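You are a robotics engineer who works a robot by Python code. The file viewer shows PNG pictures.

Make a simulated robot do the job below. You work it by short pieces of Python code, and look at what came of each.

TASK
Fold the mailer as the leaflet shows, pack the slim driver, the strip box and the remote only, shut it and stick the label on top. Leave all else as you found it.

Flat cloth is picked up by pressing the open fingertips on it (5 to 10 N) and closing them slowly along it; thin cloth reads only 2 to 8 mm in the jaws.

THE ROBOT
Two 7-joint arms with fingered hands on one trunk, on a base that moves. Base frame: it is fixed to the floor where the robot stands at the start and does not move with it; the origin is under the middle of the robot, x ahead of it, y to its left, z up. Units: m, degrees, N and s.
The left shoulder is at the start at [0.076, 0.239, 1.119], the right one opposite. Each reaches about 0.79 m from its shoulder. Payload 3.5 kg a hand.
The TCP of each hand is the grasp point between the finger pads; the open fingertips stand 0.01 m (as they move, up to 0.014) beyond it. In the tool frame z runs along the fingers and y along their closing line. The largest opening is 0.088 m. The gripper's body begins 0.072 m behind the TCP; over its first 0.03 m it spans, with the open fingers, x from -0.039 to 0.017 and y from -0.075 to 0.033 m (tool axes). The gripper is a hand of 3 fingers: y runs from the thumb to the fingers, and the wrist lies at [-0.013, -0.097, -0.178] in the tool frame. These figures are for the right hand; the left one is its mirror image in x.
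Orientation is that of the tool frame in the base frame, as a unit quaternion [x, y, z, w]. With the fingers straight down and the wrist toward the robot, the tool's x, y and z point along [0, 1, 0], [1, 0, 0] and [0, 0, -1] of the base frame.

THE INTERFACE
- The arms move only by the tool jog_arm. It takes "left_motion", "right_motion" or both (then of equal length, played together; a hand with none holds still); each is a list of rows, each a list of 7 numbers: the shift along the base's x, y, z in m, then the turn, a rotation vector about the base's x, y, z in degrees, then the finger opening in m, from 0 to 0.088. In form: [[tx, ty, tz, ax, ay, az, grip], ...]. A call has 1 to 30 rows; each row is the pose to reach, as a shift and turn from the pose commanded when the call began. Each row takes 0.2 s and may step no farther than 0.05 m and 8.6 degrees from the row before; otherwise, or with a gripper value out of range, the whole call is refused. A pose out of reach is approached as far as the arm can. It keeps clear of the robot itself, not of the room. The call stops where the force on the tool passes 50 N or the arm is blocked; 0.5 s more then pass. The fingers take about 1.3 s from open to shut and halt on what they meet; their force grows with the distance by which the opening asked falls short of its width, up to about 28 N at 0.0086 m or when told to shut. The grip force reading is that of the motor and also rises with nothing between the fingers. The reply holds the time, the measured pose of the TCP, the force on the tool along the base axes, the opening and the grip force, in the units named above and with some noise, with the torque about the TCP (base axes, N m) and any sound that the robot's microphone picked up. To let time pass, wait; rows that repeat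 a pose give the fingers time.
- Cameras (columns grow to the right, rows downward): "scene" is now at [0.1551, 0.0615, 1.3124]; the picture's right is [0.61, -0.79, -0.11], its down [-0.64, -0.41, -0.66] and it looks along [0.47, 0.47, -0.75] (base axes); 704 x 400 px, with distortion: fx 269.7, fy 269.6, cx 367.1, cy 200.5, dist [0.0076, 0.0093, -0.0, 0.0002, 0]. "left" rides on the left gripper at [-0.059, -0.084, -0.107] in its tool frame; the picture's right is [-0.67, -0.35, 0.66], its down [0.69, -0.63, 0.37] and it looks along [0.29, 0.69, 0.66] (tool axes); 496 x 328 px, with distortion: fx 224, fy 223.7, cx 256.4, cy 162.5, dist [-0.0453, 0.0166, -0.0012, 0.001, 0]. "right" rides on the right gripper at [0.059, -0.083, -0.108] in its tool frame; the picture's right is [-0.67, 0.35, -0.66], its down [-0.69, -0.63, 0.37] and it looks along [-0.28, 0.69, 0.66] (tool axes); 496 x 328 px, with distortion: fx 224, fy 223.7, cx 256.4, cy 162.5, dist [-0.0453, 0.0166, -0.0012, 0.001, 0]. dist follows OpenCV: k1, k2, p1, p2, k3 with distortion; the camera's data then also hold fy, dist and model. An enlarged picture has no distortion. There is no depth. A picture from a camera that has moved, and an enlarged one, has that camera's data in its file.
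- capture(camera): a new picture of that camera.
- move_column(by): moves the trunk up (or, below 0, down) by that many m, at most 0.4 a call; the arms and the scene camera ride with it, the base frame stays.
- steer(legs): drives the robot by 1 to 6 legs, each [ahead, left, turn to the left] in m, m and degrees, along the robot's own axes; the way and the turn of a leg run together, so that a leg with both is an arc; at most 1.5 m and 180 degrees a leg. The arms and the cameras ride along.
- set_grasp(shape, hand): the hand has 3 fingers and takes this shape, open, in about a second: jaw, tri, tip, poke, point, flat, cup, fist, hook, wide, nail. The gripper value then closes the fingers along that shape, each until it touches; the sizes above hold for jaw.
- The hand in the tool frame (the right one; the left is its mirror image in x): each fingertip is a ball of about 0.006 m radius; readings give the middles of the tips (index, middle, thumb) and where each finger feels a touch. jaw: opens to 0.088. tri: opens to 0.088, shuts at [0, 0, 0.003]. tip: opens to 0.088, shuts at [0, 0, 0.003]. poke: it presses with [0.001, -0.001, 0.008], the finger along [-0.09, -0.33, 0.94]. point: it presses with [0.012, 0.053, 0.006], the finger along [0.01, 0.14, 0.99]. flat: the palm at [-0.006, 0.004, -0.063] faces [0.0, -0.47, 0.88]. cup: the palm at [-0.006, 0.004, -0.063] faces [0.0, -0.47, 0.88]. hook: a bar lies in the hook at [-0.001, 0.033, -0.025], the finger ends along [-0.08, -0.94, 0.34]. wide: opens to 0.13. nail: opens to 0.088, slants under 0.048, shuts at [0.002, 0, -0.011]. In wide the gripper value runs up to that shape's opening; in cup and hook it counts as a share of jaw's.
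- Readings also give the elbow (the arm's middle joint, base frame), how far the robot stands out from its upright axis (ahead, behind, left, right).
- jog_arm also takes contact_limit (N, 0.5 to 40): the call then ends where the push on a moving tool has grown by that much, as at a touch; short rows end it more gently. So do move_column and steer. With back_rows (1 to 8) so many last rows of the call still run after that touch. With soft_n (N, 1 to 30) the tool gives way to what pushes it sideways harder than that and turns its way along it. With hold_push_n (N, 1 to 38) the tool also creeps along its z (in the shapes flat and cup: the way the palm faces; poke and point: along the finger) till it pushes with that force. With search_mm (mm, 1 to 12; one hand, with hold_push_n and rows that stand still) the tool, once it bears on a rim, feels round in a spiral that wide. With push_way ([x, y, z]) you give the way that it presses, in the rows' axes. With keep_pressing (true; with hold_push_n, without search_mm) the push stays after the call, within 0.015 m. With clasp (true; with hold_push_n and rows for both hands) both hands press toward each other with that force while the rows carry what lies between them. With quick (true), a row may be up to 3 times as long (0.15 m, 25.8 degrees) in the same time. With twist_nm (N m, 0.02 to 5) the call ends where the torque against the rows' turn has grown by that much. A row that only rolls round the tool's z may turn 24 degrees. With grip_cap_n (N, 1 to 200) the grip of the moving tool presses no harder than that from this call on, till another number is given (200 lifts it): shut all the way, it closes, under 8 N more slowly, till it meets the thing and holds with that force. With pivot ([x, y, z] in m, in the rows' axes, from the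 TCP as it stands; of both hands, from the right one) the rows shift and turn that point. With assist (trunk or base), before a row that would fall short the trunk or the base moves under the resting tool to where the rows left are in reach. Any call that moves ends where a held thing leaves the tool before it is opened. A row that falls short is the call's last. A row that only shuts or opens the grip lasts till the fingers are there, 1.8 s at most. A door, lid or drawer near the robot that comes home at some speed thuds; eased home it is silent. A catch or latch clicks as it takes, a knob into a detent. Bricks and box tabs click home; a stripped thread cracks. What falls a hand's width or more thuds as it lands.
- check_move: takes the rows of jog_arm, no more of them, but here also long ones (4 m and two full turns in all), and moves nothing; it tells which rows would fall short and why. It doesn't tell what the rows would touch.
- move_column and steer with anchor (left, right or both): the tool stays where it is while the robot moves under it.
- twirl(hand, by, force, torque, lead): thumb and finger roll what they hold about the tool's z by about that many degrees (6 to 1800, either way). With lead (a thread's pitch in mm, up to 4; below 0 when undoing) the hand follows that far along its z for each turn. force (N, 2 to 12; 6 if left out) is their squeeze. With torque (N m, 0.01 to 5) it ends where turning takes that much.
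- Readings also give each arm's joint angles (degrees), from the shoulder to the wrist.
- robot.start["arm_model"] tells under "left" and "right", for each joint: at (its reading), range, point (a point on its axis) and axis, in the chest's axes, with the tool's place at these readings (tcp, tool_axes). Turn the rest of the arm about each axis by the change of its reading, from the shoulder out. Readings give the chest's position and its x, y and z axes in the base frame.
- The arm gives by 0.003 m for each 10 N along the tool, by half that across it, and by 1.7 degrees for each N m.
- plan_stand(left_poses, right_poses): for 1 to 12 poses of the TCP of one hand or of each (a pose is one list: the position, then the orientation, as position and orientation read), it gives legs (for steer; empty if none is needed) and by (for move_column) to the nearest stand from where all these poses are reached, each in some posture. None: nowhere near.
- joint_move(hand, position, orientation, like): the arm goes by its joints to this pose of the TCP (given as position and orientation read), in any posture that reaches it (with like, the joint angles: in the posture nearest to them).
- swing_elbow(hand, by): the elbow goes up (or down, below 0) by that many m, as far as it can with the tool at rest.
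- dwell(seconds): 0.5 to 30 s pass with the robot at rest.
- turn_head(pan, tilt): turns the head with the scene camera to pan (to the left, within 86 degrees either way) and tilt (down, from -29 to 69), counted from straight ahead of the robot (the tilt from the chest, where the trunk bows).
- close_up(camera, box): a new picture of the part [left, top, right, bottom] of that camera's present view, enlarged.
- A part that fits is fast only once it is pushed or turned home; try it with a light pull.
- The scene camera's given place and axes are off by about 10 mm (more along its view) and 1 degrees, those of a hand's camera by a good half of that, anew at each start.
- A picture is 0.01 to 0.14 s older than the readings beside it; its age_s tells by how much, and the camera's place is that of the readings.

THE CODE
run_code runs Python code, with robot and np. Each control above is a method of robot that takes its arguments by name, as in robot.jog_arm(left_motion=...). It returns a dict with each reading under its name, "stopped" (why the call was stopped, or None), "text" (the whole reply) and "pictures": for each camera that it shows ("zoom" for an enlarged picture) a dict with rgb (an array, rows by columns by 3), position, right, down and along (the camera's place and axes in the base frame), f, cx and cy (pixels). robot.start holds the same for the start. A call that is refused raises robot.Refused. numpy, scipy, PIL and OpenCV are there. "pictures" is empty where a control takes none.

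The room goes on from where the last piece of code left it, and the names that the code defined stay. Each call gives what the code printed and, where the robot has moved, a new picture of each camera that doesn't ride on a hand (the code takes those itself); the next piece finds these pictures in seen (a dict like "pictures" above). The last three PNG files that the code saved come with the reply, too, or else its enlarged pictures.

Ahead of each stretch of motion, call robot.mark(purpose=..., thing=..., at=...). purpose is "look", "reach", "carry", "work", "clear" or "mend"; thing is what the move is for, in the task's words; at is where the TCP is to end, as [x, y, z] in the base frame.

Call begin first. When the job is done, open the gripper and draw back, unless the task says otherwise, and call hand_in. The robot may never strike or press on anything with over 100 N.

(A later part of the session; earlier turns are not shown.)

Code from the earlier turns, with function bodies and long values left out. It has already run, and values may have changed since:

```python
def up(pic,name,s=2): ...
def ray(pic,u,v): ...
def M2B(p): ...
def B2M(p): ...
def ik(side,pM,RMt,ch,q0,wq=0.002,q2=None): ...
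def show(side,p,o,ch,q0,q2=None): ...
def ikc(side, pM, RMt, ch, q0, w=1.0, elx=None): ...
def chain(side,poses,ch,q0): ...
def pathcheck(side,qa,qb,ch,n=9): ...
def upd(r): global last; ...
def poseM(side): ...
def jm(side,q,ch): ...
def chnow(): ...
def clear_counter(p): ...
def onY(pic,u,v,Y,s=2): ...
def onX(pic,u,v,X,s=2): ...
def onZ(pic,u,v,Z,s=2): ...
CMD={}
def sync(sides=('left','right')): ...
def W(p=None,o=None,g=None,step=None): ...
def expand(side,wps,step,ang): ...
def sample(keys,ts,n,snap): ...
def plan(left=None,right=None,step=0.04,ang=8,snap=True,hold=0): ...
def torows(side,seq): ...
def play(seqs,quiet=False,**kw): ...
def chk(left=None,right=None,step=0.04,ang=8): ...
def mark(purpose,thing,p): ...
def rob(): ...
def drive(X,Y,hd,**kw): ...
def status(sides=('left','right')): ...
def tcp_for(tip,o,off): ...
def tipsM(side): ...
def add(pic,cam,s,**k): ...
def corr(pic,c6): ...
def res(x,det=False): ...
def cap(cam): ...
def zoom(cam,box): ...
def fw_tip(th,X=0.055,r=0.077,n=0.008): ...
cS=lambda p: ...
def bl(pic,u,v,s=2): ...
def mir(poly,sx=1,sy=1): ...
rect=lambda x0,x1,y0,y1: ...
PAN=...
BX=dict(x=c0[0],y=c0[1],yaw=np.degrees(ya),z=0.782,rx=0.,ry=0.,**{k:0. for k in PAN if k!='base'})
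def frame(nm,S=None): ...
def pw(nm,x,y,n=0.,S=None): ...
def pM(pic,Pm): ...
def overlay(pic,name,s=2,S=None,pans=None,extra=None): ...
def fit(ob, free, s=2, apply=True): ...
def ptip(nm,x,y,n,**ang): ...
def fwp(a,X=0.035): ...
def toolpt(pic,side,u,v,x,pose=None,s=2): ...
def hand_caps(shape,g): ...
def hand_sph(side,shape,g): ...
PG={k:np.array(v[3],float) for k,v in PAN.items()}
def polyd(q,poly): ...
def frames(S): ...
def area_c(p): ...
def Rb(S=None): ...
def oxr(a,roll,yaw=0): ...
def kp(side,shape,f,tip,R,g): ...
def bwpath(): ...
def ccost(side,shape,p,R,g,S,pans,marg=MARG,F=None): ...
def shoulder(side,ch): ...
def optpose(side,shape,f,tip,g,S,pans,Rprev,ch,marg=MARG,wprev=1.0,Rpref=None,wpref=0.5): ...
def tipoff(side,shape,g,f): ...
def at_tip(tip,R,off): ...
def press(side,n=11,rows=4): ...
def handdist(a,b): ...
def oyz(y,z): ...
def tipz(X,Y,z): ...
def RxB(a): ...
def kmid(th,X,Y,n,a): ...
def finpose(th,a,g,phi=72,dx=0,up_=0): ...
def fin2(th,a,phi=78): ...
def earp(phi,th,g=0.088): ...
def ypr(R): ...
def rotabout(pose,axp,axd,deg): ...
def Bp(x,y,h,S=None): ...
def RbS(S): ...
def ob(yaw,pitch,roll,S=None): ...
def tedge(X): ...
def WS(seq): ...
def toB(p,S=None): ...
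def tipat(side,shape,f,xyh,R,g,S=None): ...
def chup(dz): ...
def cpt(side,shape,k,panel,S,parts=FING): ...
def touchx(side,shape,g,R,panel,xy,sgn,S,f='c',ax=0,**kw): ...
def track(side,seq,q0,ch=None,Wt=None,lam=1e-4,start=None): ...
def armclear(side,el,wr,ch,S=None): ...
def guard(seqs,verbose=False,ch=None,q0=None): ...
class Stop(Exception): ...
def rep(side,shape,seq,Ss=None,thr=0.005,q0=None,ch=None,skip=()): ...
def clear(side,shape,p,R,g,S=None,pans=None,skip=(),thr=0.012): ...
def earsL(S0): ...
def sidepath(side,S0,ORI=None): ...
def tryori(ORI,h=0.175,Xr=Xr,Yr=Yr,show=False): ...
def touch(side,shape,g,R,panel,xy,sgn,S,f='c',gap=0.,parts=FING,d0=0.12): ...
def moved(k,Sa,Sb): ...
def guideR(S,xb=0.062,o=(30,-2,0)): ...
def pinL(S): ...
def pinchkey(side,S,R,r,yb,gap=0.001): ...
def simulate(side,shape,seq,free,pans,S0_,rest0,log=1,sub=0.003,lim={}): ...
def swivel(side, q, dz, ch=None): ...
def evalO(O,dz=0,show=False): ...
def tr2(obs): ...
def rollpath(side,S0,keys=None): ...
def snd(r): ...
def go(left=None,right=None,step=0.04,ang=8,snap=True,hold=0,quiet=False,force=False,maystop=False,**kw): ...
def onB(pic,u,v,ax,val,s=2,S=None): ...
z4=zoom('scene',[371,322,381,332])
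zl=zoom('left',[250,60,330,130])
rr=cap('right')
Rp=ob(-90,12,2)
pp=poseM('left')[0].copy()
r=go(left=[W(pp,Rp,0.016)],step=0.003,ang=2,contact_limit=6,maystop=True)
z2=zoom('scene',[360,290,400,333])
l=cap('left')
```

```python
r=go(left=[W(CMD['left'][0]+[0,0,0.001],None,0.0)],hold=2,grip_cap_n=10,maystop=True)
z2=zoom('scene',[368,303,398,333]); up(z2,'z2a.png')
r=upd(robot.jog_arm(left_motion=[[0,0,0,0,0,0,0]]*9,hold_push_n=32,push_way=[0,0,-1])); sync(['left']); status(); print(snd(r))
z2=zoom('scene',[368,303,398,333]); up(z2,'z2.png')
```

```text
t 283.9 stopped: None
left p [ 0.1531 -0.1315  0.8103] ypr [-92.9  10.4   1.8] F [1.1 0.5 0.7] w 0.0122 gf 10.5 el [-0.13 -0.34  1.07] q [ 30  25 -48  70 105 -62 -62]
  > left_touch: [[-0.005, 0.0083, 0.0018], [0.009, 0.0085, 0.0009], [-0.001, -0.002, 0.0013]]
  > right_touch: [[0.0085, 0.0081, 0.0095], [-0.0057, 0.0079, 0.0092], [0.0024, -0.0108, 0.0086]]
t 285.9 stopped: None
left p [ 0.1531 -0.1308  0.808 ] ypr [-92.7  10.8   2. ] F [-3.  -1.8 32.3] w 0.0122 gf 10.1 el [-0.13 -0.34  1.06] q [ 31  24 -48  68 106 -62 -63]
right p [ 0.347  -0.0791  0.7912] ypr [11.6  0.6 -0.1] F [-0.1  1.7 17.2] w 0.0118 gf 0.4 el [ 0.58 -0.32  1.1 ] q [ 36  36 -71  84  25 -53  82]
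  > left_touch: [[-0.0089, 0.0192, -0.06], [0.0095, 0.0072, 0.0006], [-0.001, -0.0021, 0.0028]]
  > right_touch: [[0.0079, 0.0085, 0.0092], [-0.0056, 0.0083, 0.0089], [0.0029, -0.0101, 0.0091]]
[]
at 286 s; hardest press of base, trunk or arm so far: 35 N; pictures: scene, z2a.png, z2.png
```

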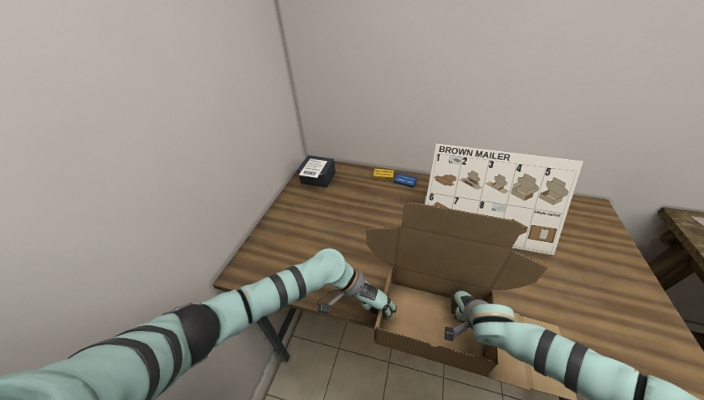

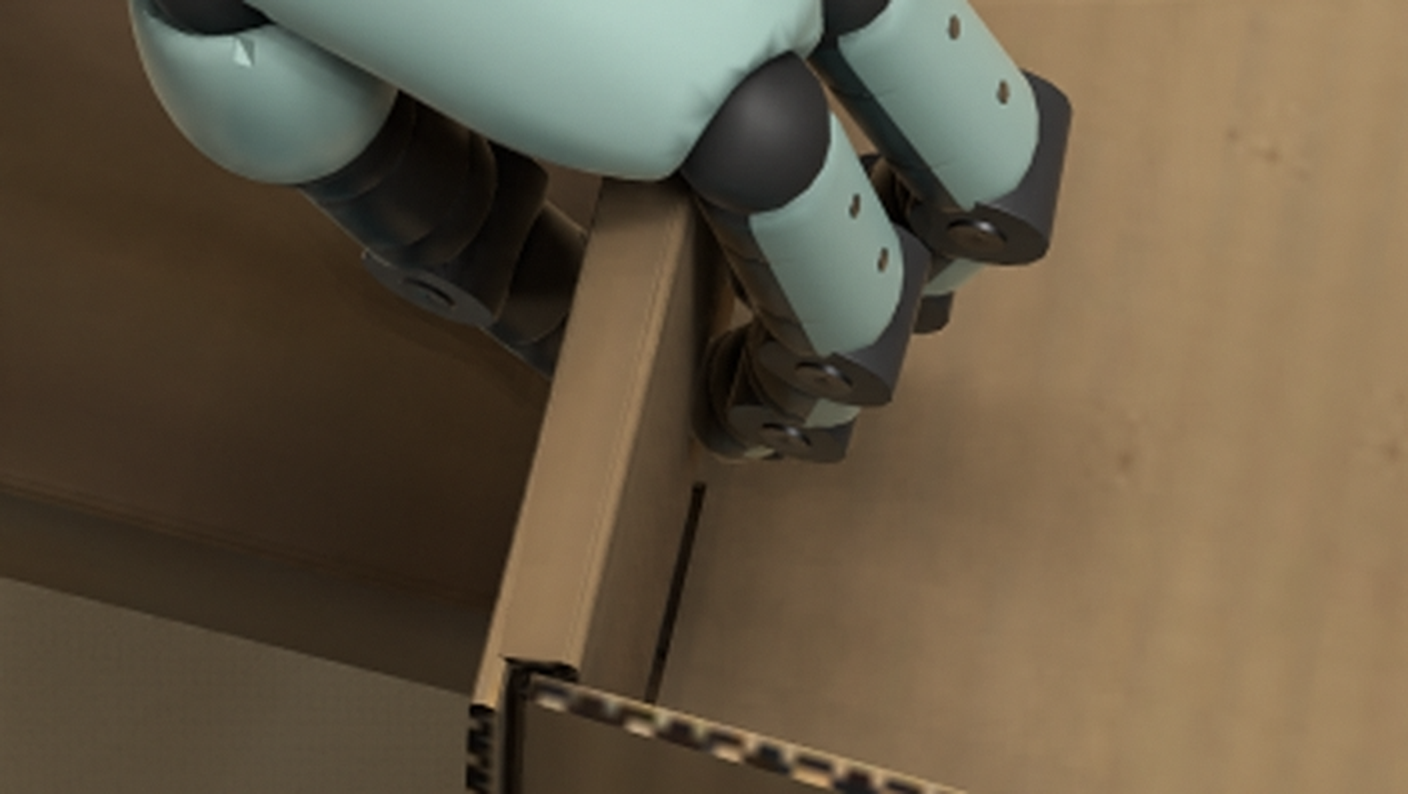

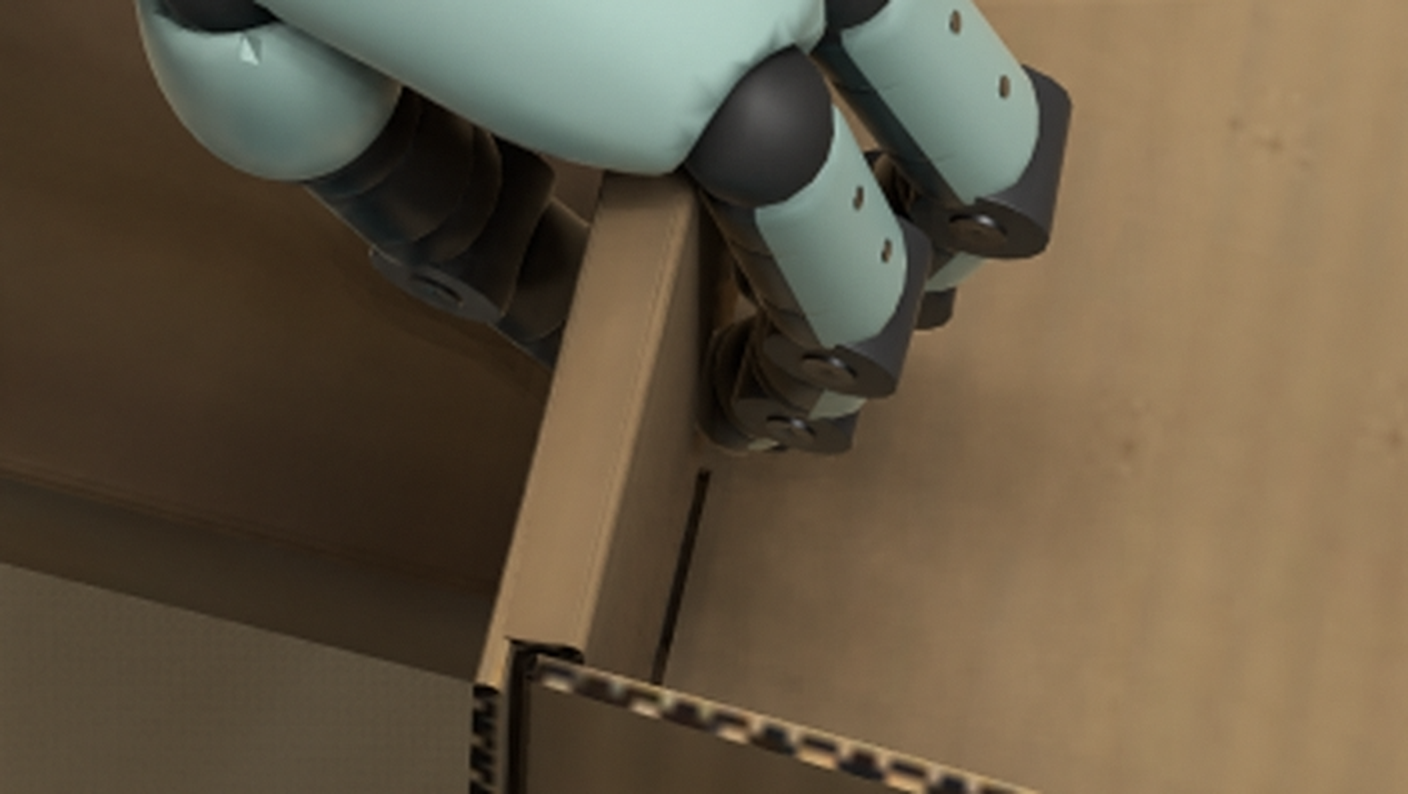

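```python
import inspect
print(BX)
print(PAN)
print(PG)
status()
```

```text
{'x': np.float64(0.28743344904857826), 'y': np.float64(-0.11118517232241243), 'yaw': np.float64(-2.5168152943467716), 'z': 0.782, 'rx': 0, 'ry': 0, 'fw': 92.7, 'bw': 90.7, 'lid': 0, 'tuck': 0.0, 'wL': 0.0, 'eFL': 90, 'eBL': 90, 'sL': 90, 'tL': 90, 'iL': 90, 'wR': np.float64(1.5423033258060959), 'eFR': 90, 'eBR': np.float64(89.74125583170014), 'sR': 0, 'tR': 0.0, 'iR': 0.0}
{'base': (None, None, None, [(-0.1345, -0.0878), (0.1345, -0.0878), (0.1345, 0.0878), (-0.1345, 0.0878)]), 'fw': ('base', (0, -0.0878), (0, -1), [(-0.13, -0.0878), (0.13, -0.0878), (0.13, -0.1735), (0.011, -0.1735), (0, -0.1635), (-0.011, -0.1735), (-0.13, -0.1735)]), 'bw': ('base', (0, 0.0878), (0, 1), [(-0.13, 0.0878), (0.13, 0.0878), (0.13, 0.174), (-0.13, 0.174)]), 'lid': ('bw', (0, 0.174), (0, 1), [(-0.1227, 0.174), (0.1227, 0.174), (0.1227, 0.343), (-0.1227, 0.343)]), 'tuck': ('lid', (0, 0.343), (0, 1), [(-0.117, 0.343), (0.117, 0.343), (0.117, 0.402), (0.111, 0.417), (0.098, 0.423), (-0.098, 0.423), (-0.111, 0.417), (-0.117, 0.402)]), 'wL': ('lid', (-0.1227, 0), (-1, 0), [(-0.1227, 0.176), (-0.1455, 0.183), (-0.172, 0.205), (-0.2, 0.248), (-0.2, 0.309), (-0.1227, 0.335)]), 'eFL': ('fw', (-0.13, 0), (-1, 0), [(-0.13, -0.0905), (-0.208, -0.091), (-0.212, -0.095), (-0.212, -0.157), (-0.187, -0.169), (-0.13, -0.1705)]), 'eBL': ('bw', (-0.13, 0), (-1, 0), [(-0.13, 0.0905), (-0.208, 0.091), (-0.212, 0.095), (-0.212, 0.157), (-0.187, 0.169), (-0.13, 0.1705)]), 'sL': ('base', (-0.1345, 0), (-1, 0), [(-0.1345, -0.0875), (-0.2212, -0.0875), (-0.2212, 0.0875), (-0.1345, 0.0875)]), 'tL': ('sL', (-0.2212, 0), (-1, 0), [(-0.2212, -0.0835), (-0.2287, -0.0835), (-0.2287, 0.0835), (-0.2212, 0.0835)]), 'iL': ('tL', (-0.2287, 0), (-1, 0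), [(-0.2287, -0.0835), (-0.313, -0.0805), (-0.313, -0.061), (-0.3165, -0.061), (-0.3165, -0.03), (-0.313, -0.03), (-0.313, 0.03), (-0.3165, 0.03), (-0.3165, 0.061), (-0.313, 0.061), (-0.313, 0.0805), (-0.2287, 0.0835)]), 'wR': ('lid', (0.1227, 0), (1, 0), [(0.1227, 0.176), (0.1455, 0.183), (0.172, 0.205), (0.2, 0.248), (0.2, 0.309), (0.1227, 0.335)]), 'eFR': ('fw', (0.13, 0), (1, 0), [(0.13, -0.0905), (0.208, -0.091), (0.212, -0.095), (0.212, -0.157), (0.187, -0.169), (0.13, -0.1705)]), 'eBR': ('bw', (0.13, 0), (1, 0), [(0.13, 0.0905), (0.208, 0.091), (0.212, 0.095), (0.212, 0.157), (0.187, 0.169), (0.13, 0.1705)]), 'sR': ('base', (0.1345, 0), (1, 0), [(0.1345, -0.0875), (0.2212, -0.0875), (0.2212, 0.0875), (0.1345, 0.0875)]), 'tR': ('sR', (0.2212, 0), (1, 0), [(0.2212, -0.0835), (0.2287, -0.0835), (0.2287, 0.0835), (0.2212, 0.0835)]), 'iR': ('tR', (0.2287, 0), (1, 0), [(0.2287, -0.0835), (0.313, -0.0805), (0.313, -0.061), (0.3165, -0.061), (0.3165, -0.03), (0.313, -0.03), (0.313, 0.03), (0.3165, 0.03), (0.3165, 0.061), (0.313, 0.061), (0.313, 0.0805), (0.2287, 0.0835)])}
{'base': array([[-0.1345, -0.0878],
       [ 0.1345, -0.0878],
       [ 0.1345,  0.0878],
       [-0.1345,  0.0878]]), 'fw': array([[-0.13  , -0.0878],
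       [ 0.13  , -0.0878],
       [ 0.13  , -0.1735],
       [ 0.011 , -0.1735],
       [ 0.    , -0.1635],
       [-0.011 , -0.1735],
       [-0.13  , -0.1735]]), 'bw': array([[-0.13  ,  0.0878],
       [ 0.13  ,  0.0878],
       [ 0.13  ,  0.174 ],
       [-0.13  ,  0.174 ]]), 'lid': array([[-0.1227,  0.174 ],
       [ 0.1227,  0.174 ],
       [ 0.1227,  0.343 ],
       [-0.1227,  0.343 ]]), 'tuck': array([[-0.117,  0.343],
       [ 0.117,  0.343],
       [ 0.117,  0.402],
       [ 0.111,  0.417],
       [ 0.098,  0.423],
       [-0.098,  0.423],
       [-0.111,  0.417],
       [-0.117,  0.402]]), 'wL': array([[-0.1227,  0.176 ],
       [-0.1455,  0.183 ],
       [-0.172 ,  0.205 ],
       [-0.2   ,  0.248 ],
       [-0.2   ,  0.309 ],
       [-0.1227,  0.335 ]]), 'eFL': array([[-0.13  , -0.0905],
       [-0.208 , -0.091 ],
       [-0.212 , -0.095 ],
       [-0.212 , -0.157 ],
       [-0.187 , -0.169 ],
       [-0.13  , -0.1705]]), 'eBL': array([[-0.13  ,  0.0905],
       [-0.208 ,  0.091 ],
       [-0.212 ,  0.095 ],
       [-0.212 ,  0.157 ],
       [-0.187 ,  0.169 ],
       [-0.13  ,  0.1705]]), 'sL': array([[-0.1345, -0.0875],
       [-0.2212, -0.0875],
       [-0.2212,  0.0875],
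       [-0.1345,  0.0875]]), 'tL': array([[-0.2212, -0.0835],
       [-0.2287, -0.0835],
       [-0.2287,  0.0835],
       [-0.2212,  0.0835]]), 'iL': array([[-0.2287, -0.0835],
       [-0.313 , -0.0805],
       [-0.313 , -0.061 ],
       [-0.3165, -0.061 ],
       [-0.3165, -0.03  ],
       [-0.313 , -0.03  ],
       [-0.313 ,  0.03  ],
       [-0.3165,  0.03  ],
       [-0.3165,  0.061 ],
       [-0.313 ,  0.061 ],
       [-0.313 ,  0.0805],
       [-0.2287,  0.0835]]), 'wR': array([[0.1227, 0.176 ],
       [0.1455, 0.183 ],
       [0.172 , 0.205 ],
       [0.2   , 0.248 ],
       [0.2   , 0.309 ],
       [0.1227, 0.335 ]]), 'eFR': array([[ 0.13  , -0.0905],
       [ 0.208 , -0.091 ],
       [ 0.212 , -0.095 ],
       [ 0.212 , -0.157 ],
       [ 0.187 , -0.169 ],
       [ 0.13  , -0.1705]]), 'eBR': array([[0.13  , 0.0905],
       [0.208 , 0.091 ],
       [0.212 , 0.095 ],
       [0.212 , 0.157 ],
       [0.187 , 0.169 ],
       [0.13  , 0.1705]]), 'sR': array([[ 0.1345, -0.0875],
       [ 0.2212, -0.0875],
       [ 0.2212,  0.0875],
       [ 0.1345,  0.0875]]), 'tR': array([[ 0.2212, -0.0835],
       [ 0.2287, -0.0835],
       [ 0.2287,  0.0835],
       [ 0.2212,  0.0835]]), 'iR': array([[ 0.2287, -0.0835],
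       [ 0.313 , -0.0805],
       [ 0.313 , -0.061 ],
       [ 0.3165, -0.061 ],
       [ 0.3165, -0.03  ],
       [ 0.313 , -0.03  ],
       [ 0.313 ,  0.03  ],
       [ 0.3165,  0.03  ],
       [ 0.3165,  0.061 ],
       [ 0.313 ,  0.061 ],
       [ 0.313 ,  0.0805],
       [ 0.2287,  0.0835]])}
t 285.9 stopped: None
left p [ 0.1531 -0.1308  0.808 ] ypr [-92.7  10.8   2. ] F [-3.  -1.8 32.3] w 0.0122 gf 10.1 el [-0.13 -0.34  1.06] q [ 31  24 -48  68 106 -62 -63]
right p [ 0.347  -0.0791  0.7912] ypr [11.6  0.6 -0.1] F [-0.1  1.7 17.2] w 0.0118 gf 0.4 el [ 0.58 -0.32  1.1 ] q [ 36  36 -71  84  25 -53  82]
  > left_touch: [[-0.0089, 0.0192, -0.06], [0.0095, 0.0072, 0.0006], [-0.001, -0.0021, 0.0028]]
  > right_touch: [[0.0079, 0.0085, 0.0092], [-0.0056, 0.0083, 0.0089], [0.0029, -0.0101, 0.0091]]
at 286 s; hardest press of base, trunk or arm so far: 35 N; pictures: none, as the robot has not moved
```

```python
ps=cap('scene'); up(ps,'s.png',2)
pl=cap('left'); up(pl,'l.png',3)
pr=cap('right'); up(pr,'r.png',3)
```

```text
at 286 s; hardest press of base, trunk or arm so far: 35 N; pictures: s.png, l.png, r.png
```

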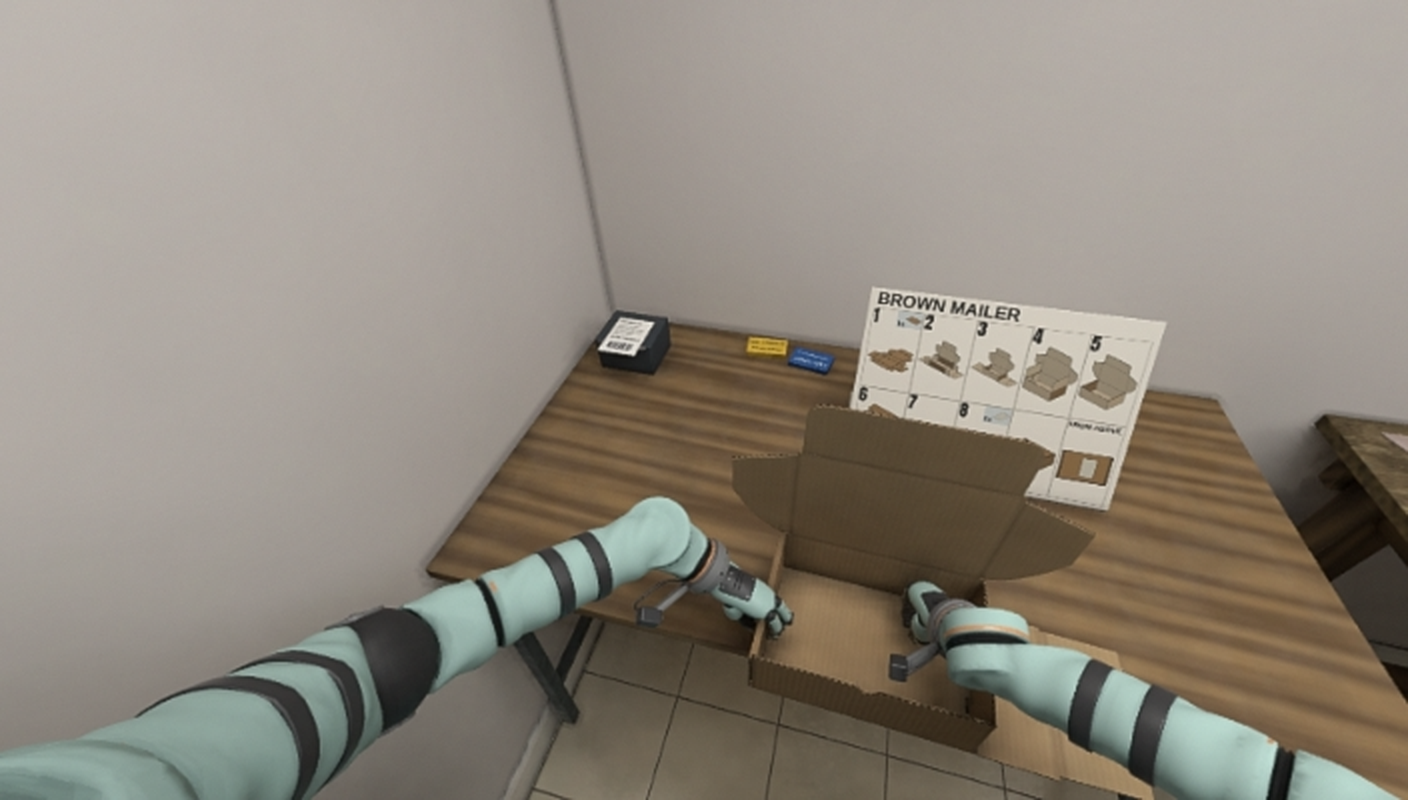

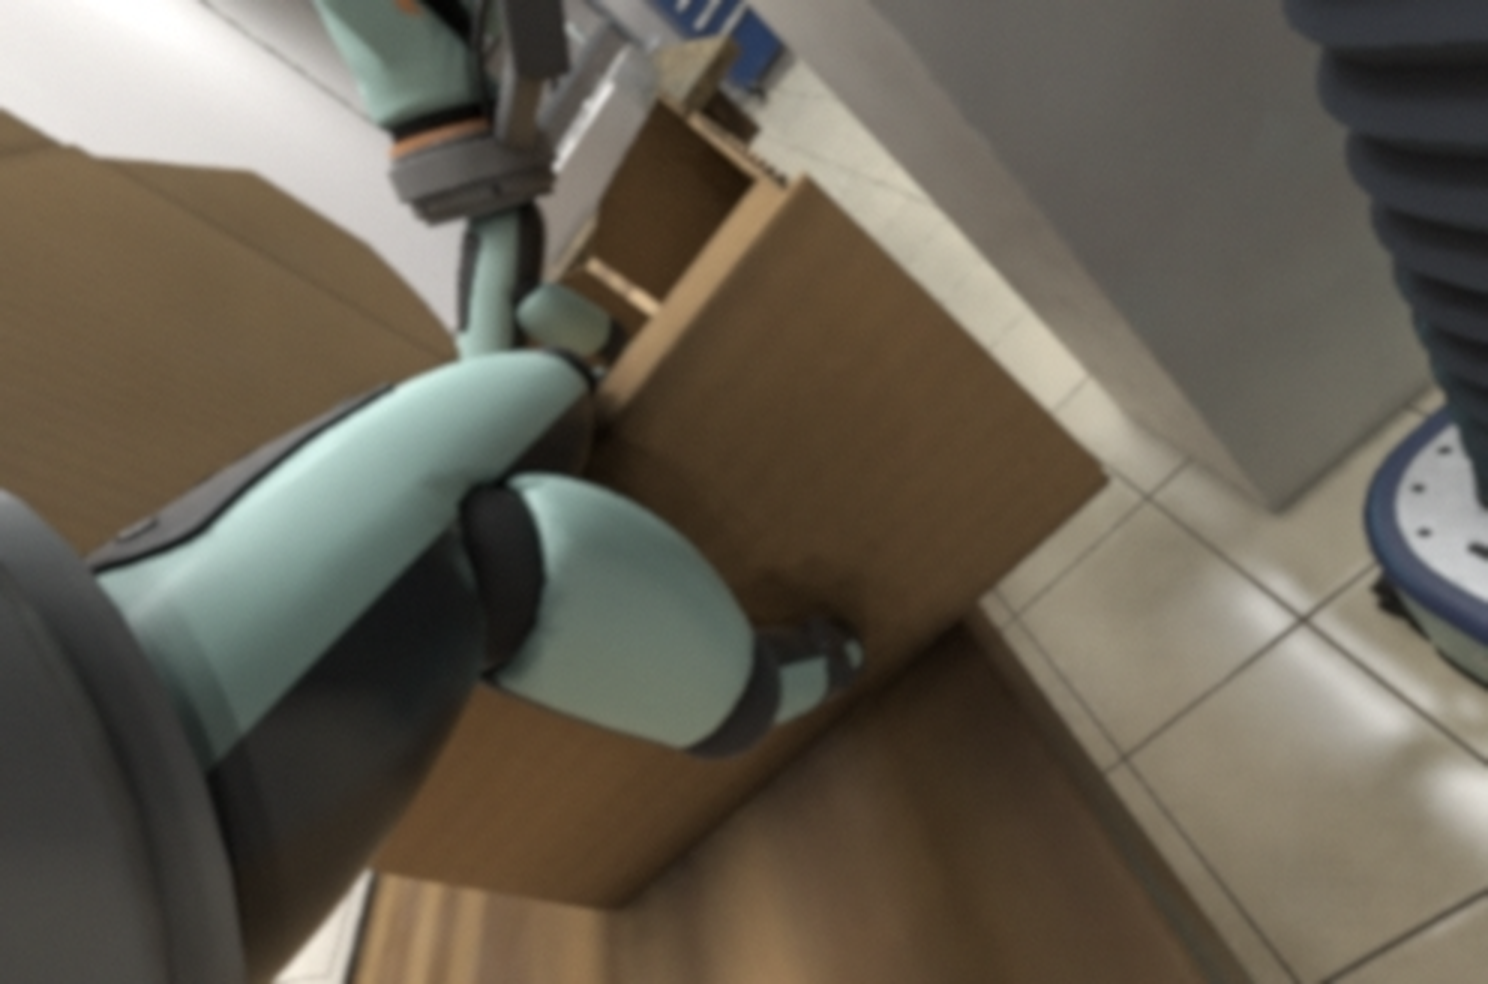

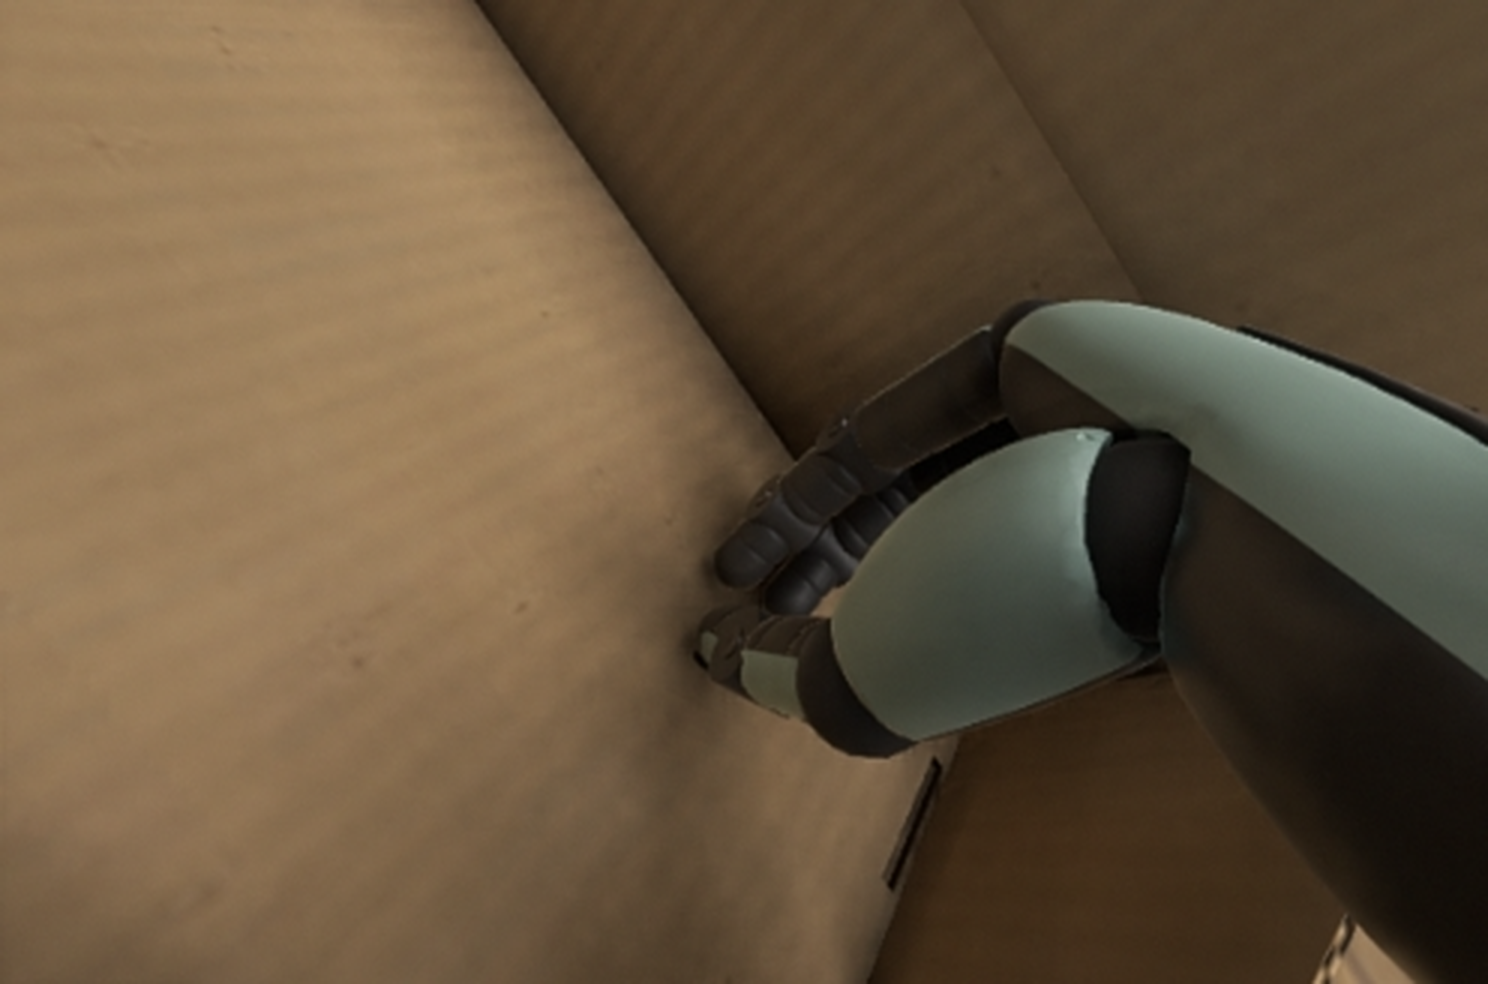

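```python
z1=zoom('scene',[355,255,435,355]); up(z1,'z1.png',2)
z2=zoom('scene',[500,155,590,215]); up(z2,'z2.png',2)
z3=zoom('left',[180,30,300,150]); up(z3,'z3.png',2)
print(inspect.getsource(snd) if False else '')
```

```text
at 286 s; hardest press of base, trunk or arm so far: 35 N; pictures: z1.png, z2.png, z3.png
```

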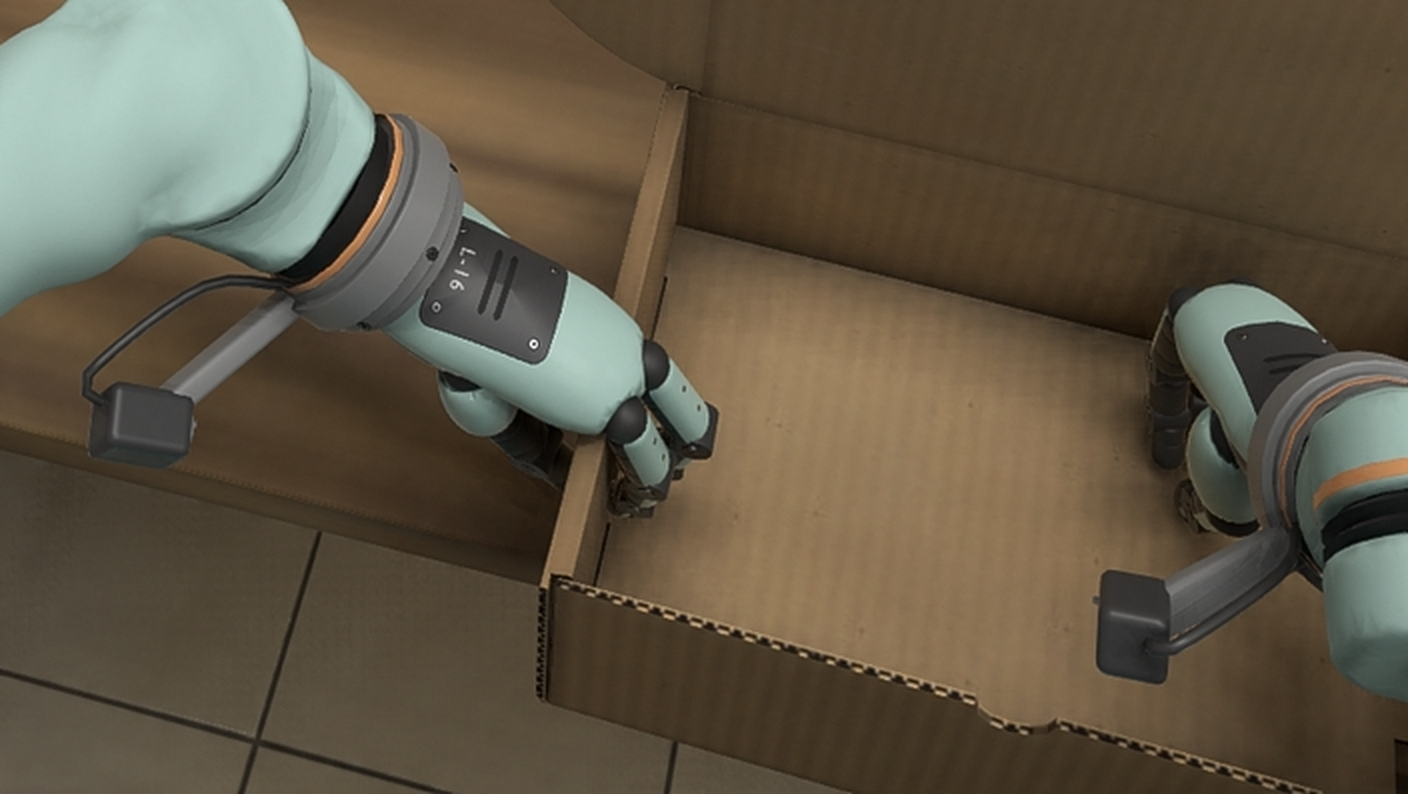

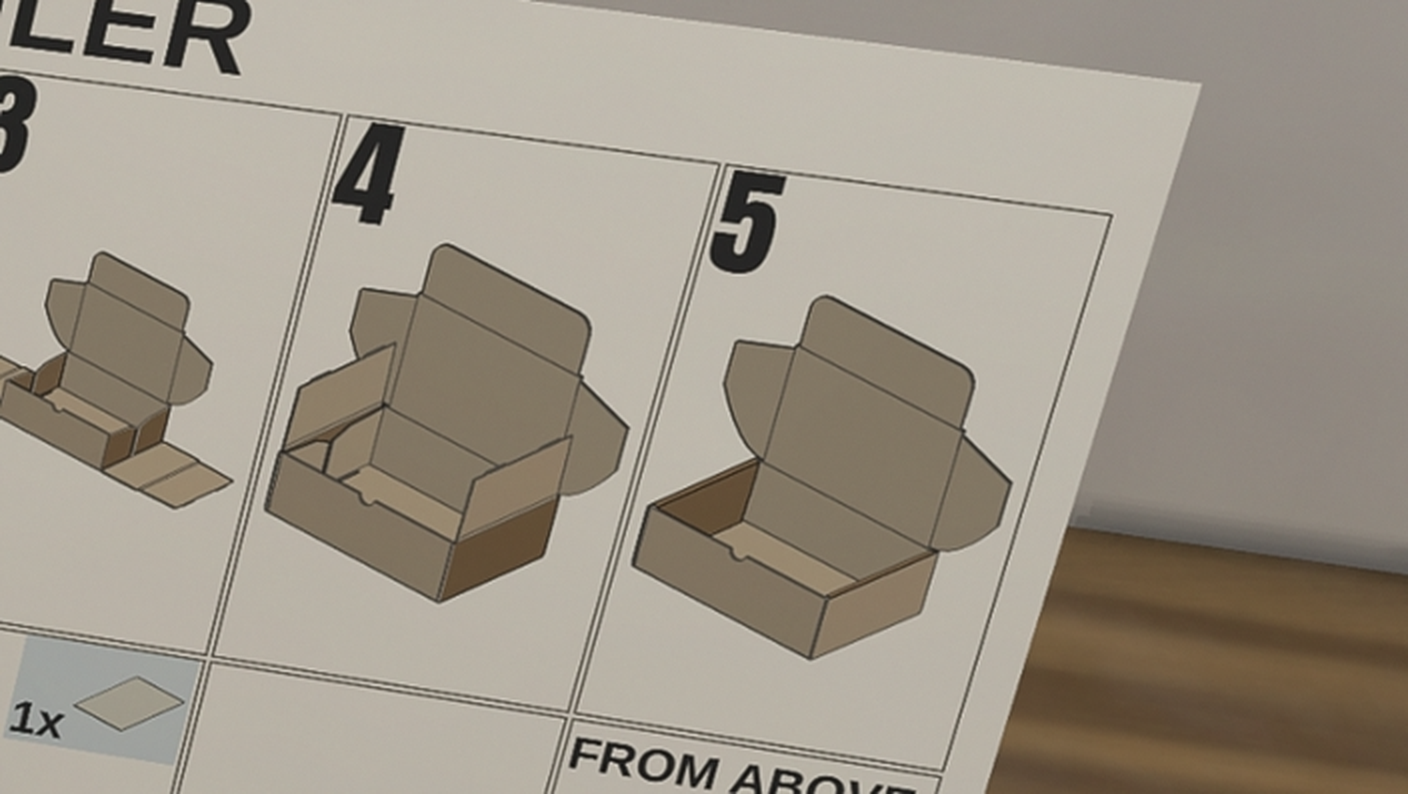

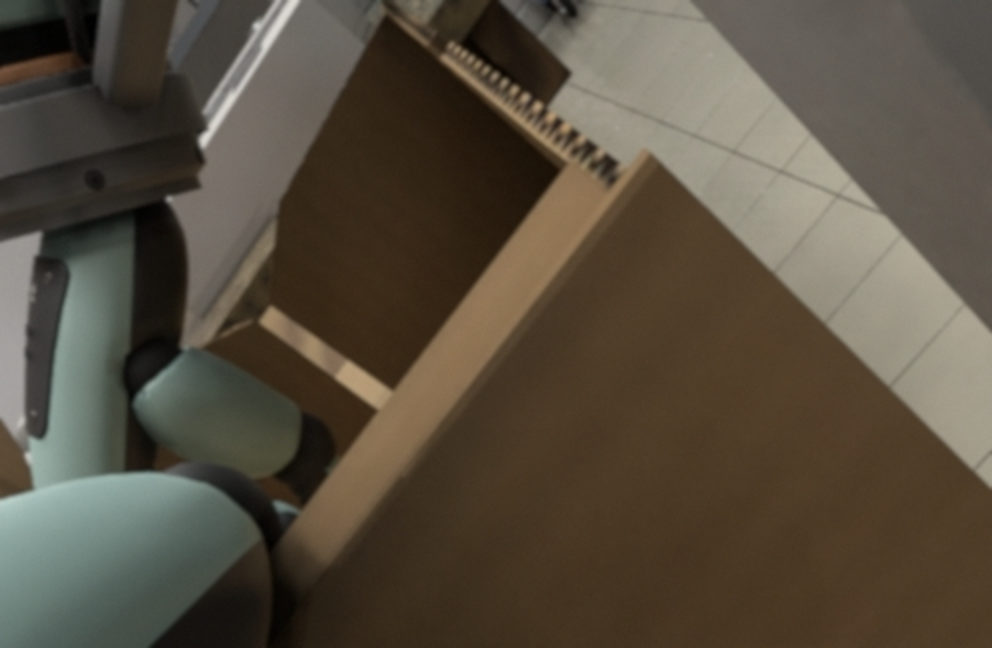

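```python
z1=zoom('right',[270,240,340,310]); up(z1,'z1.png',2)
z2=zoom('scene',[365,295,415,345]); up(z2,'z2.png',2)
z3=zoom('scene',[368,260,418,310]); up(z3,'z3.png',2)
print(last['text'])
```

```text
time_s: 285.9
left_position: [0.4982, 0.2274, 0.808]
left_orientation: [0.976, 0.194, 0.036, 0.089]
left_force: [-2.9, 2.0, 32.3]
left_mean force: [-1.83, 1.14, 26.15]
left_moment: [0.08, 0.29, 0.04]
left_width: 0.0122
left_gripper_force: 10.1
left_shape: jaw
left_fingertips: [[-0.0052, 0.0106, 0.0026], [0.0093, 0.0113, 0.0022], [-0.0007, -0.0062, 0.0007]]
left_touch: [[-0.0089, 0.0192, -0.06], [0.0095, 0.0072, 0.0006], [-0.001, -0.0021, 0.0028]]
left_joint angles: [30.6, 24.4, -47.8, 67.9, 105.5, -61.8, -63.3]
left_elbow: [0.1893, 0.3893, 1.0632]
right_position: [0.628, 0.0743, 0.7912]
right_orientation: [0.446, 0.895, 0.004, 0.003]
right_force: [1.5, 0.8, 17.2]
right_mean force: [1.55, 0.67, 16.96]
right_still pressing with: 18
right_moment: [0.03, -0.01, -0.02]
right_width: 0.0118
right_gripper_force: 0.4
right_shape: jaw
right_fingertips: [[0.0047, 0.0094, 0.0017], [-0.0097, 0.0102, 0.0034], [0.0002, -0.0081, 0.0009]]
right_touch: [[0.0079, 0.0085, 0.0092], [-0.0056, 0.0083, 0.0089], [0.0029, -0.0101, 0.0091]]
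right_joint angles: [36.0, 36.2, -71.1, 84.0, 24.8, -53.2, 82.4]
right_elbow: [0.5089, -0.2435, 1.0966]
left joints allow a turn about the tool's z of: [110.0, -100.0]
trunk travel left (down, up): [-0.373, 0.081]
robot x, y, heading: [0.1607, 0.0072, 25.8]
stands out: [0.497, 0.251, 0.408, 0.446]
chest position: [0.1362, -0.0038, 1.3004]
chest axes: [[0.901, 0.4336, -0.0162], [-0.4337, 0.9011, -0.0004], [0.0144, 0.0074, 0.9999]]
head pan, tilt: [11.9, 42.0]
hardest press of base, trunk or arm so far: 35 N
stops so far: 5, the hardest at 52 N
at 286 s; hardest press of base, trunk or arm so far: 35 N; pictures: z1.png, z2.png, z3.png
```

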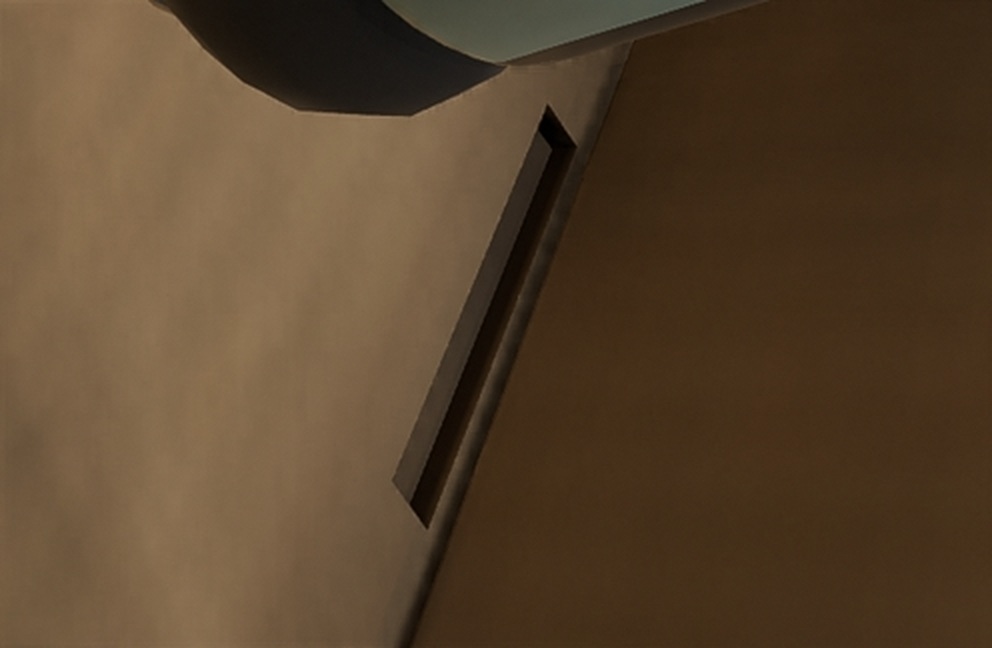

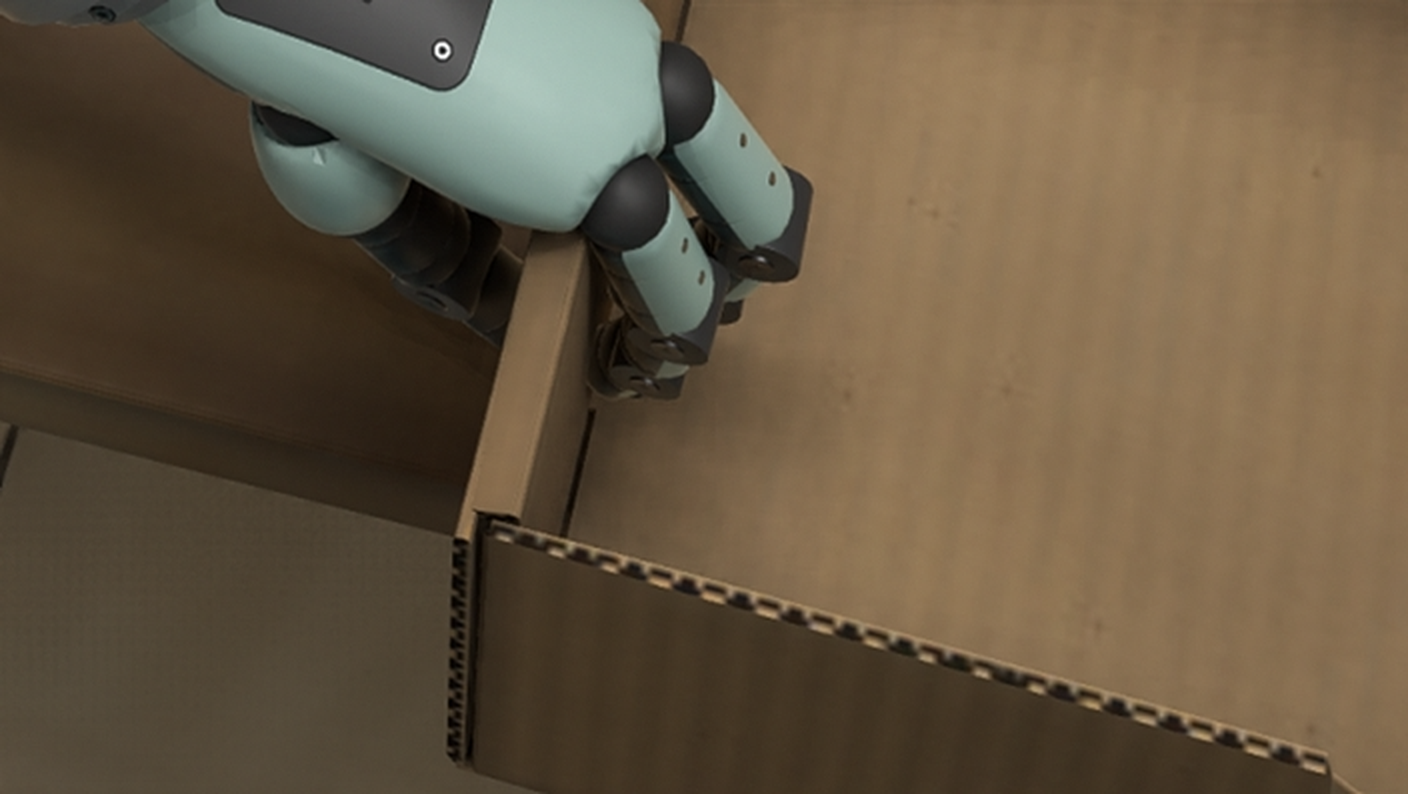

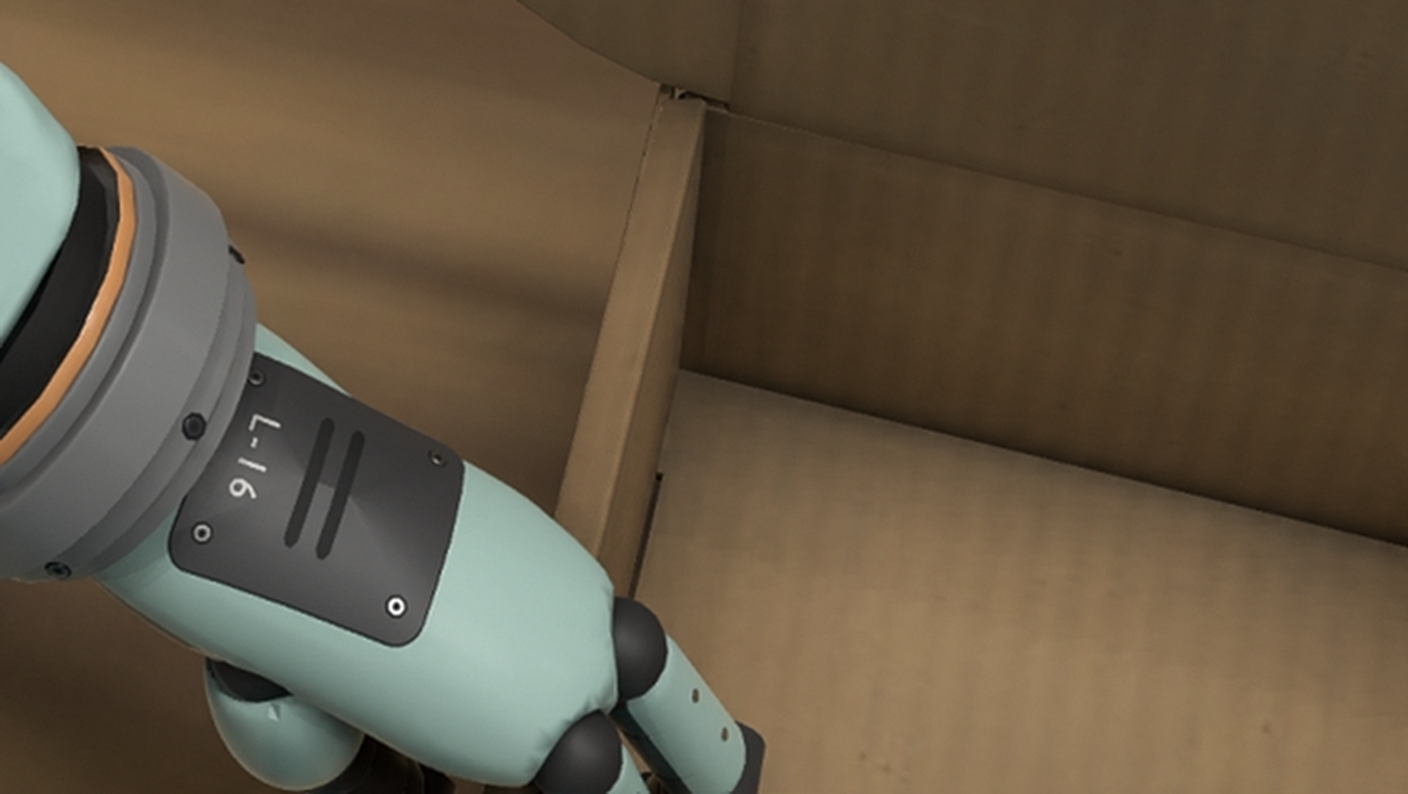

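```python
mark('work','mailer: left inner flap tabs',poseM('left')[0]+np.array([0,0,0.003]))
rows=[[0,0,0.002,0,0,0,0.016],[0,0,0.005,0,0,0,0.021],[0,0,0.009,0,0,0,0.026],[0,0,0.013,0,0,0,0.028],[0,0,0.013,0,0,0,0.028]]
r=robot.jog_arm(left_motion=rows,grip_cap_n=200)
upd(r); print(snd(r)); status()
z2=zoom('scene',[365,295,415,345]); up(z2,'z2.png',2)
z3=zoom('scene',[368,260,418,310]); up(z3,'z3.png',2)
z1=zoom('left',[180,30,300,150]); up(z1,'z1.png',2)
```

```text
[]
t 287.4 stopped: None
left p [ 0.1518 -0.129   0.8083] ypr [-92.8  10.8   1.9] F [ 1.4 -1.1  2.4] w 0.0307 gf 0.1 el [-0.12 -0.34  1.06] q [ 30  25 -48  69 105 -62 -62]
right p [ 0.3469 -0.0786  0.7912] ypr [11.7  0.2 -0.2] F [ 0.7 -0.6 16.4] w 0.0118 gf 0.3 el [ 0.58 -0.32  1.1 ] q [ 36  36 -71  84  25 -54  82]
  > left_touch: [[-0.0098, 0.0191, -0.0598], -, -]
  > right_touch: [[0.0084, 0.0083, 0.0086], [-0.0065, 0.0082, 0.0086], [0.0034, -0.0111, 0.0092]]
at 287 s; hardest press of base, trunk or arm so far: 35 N; pictures: scene, z2.png, z3.png, z1.png
```

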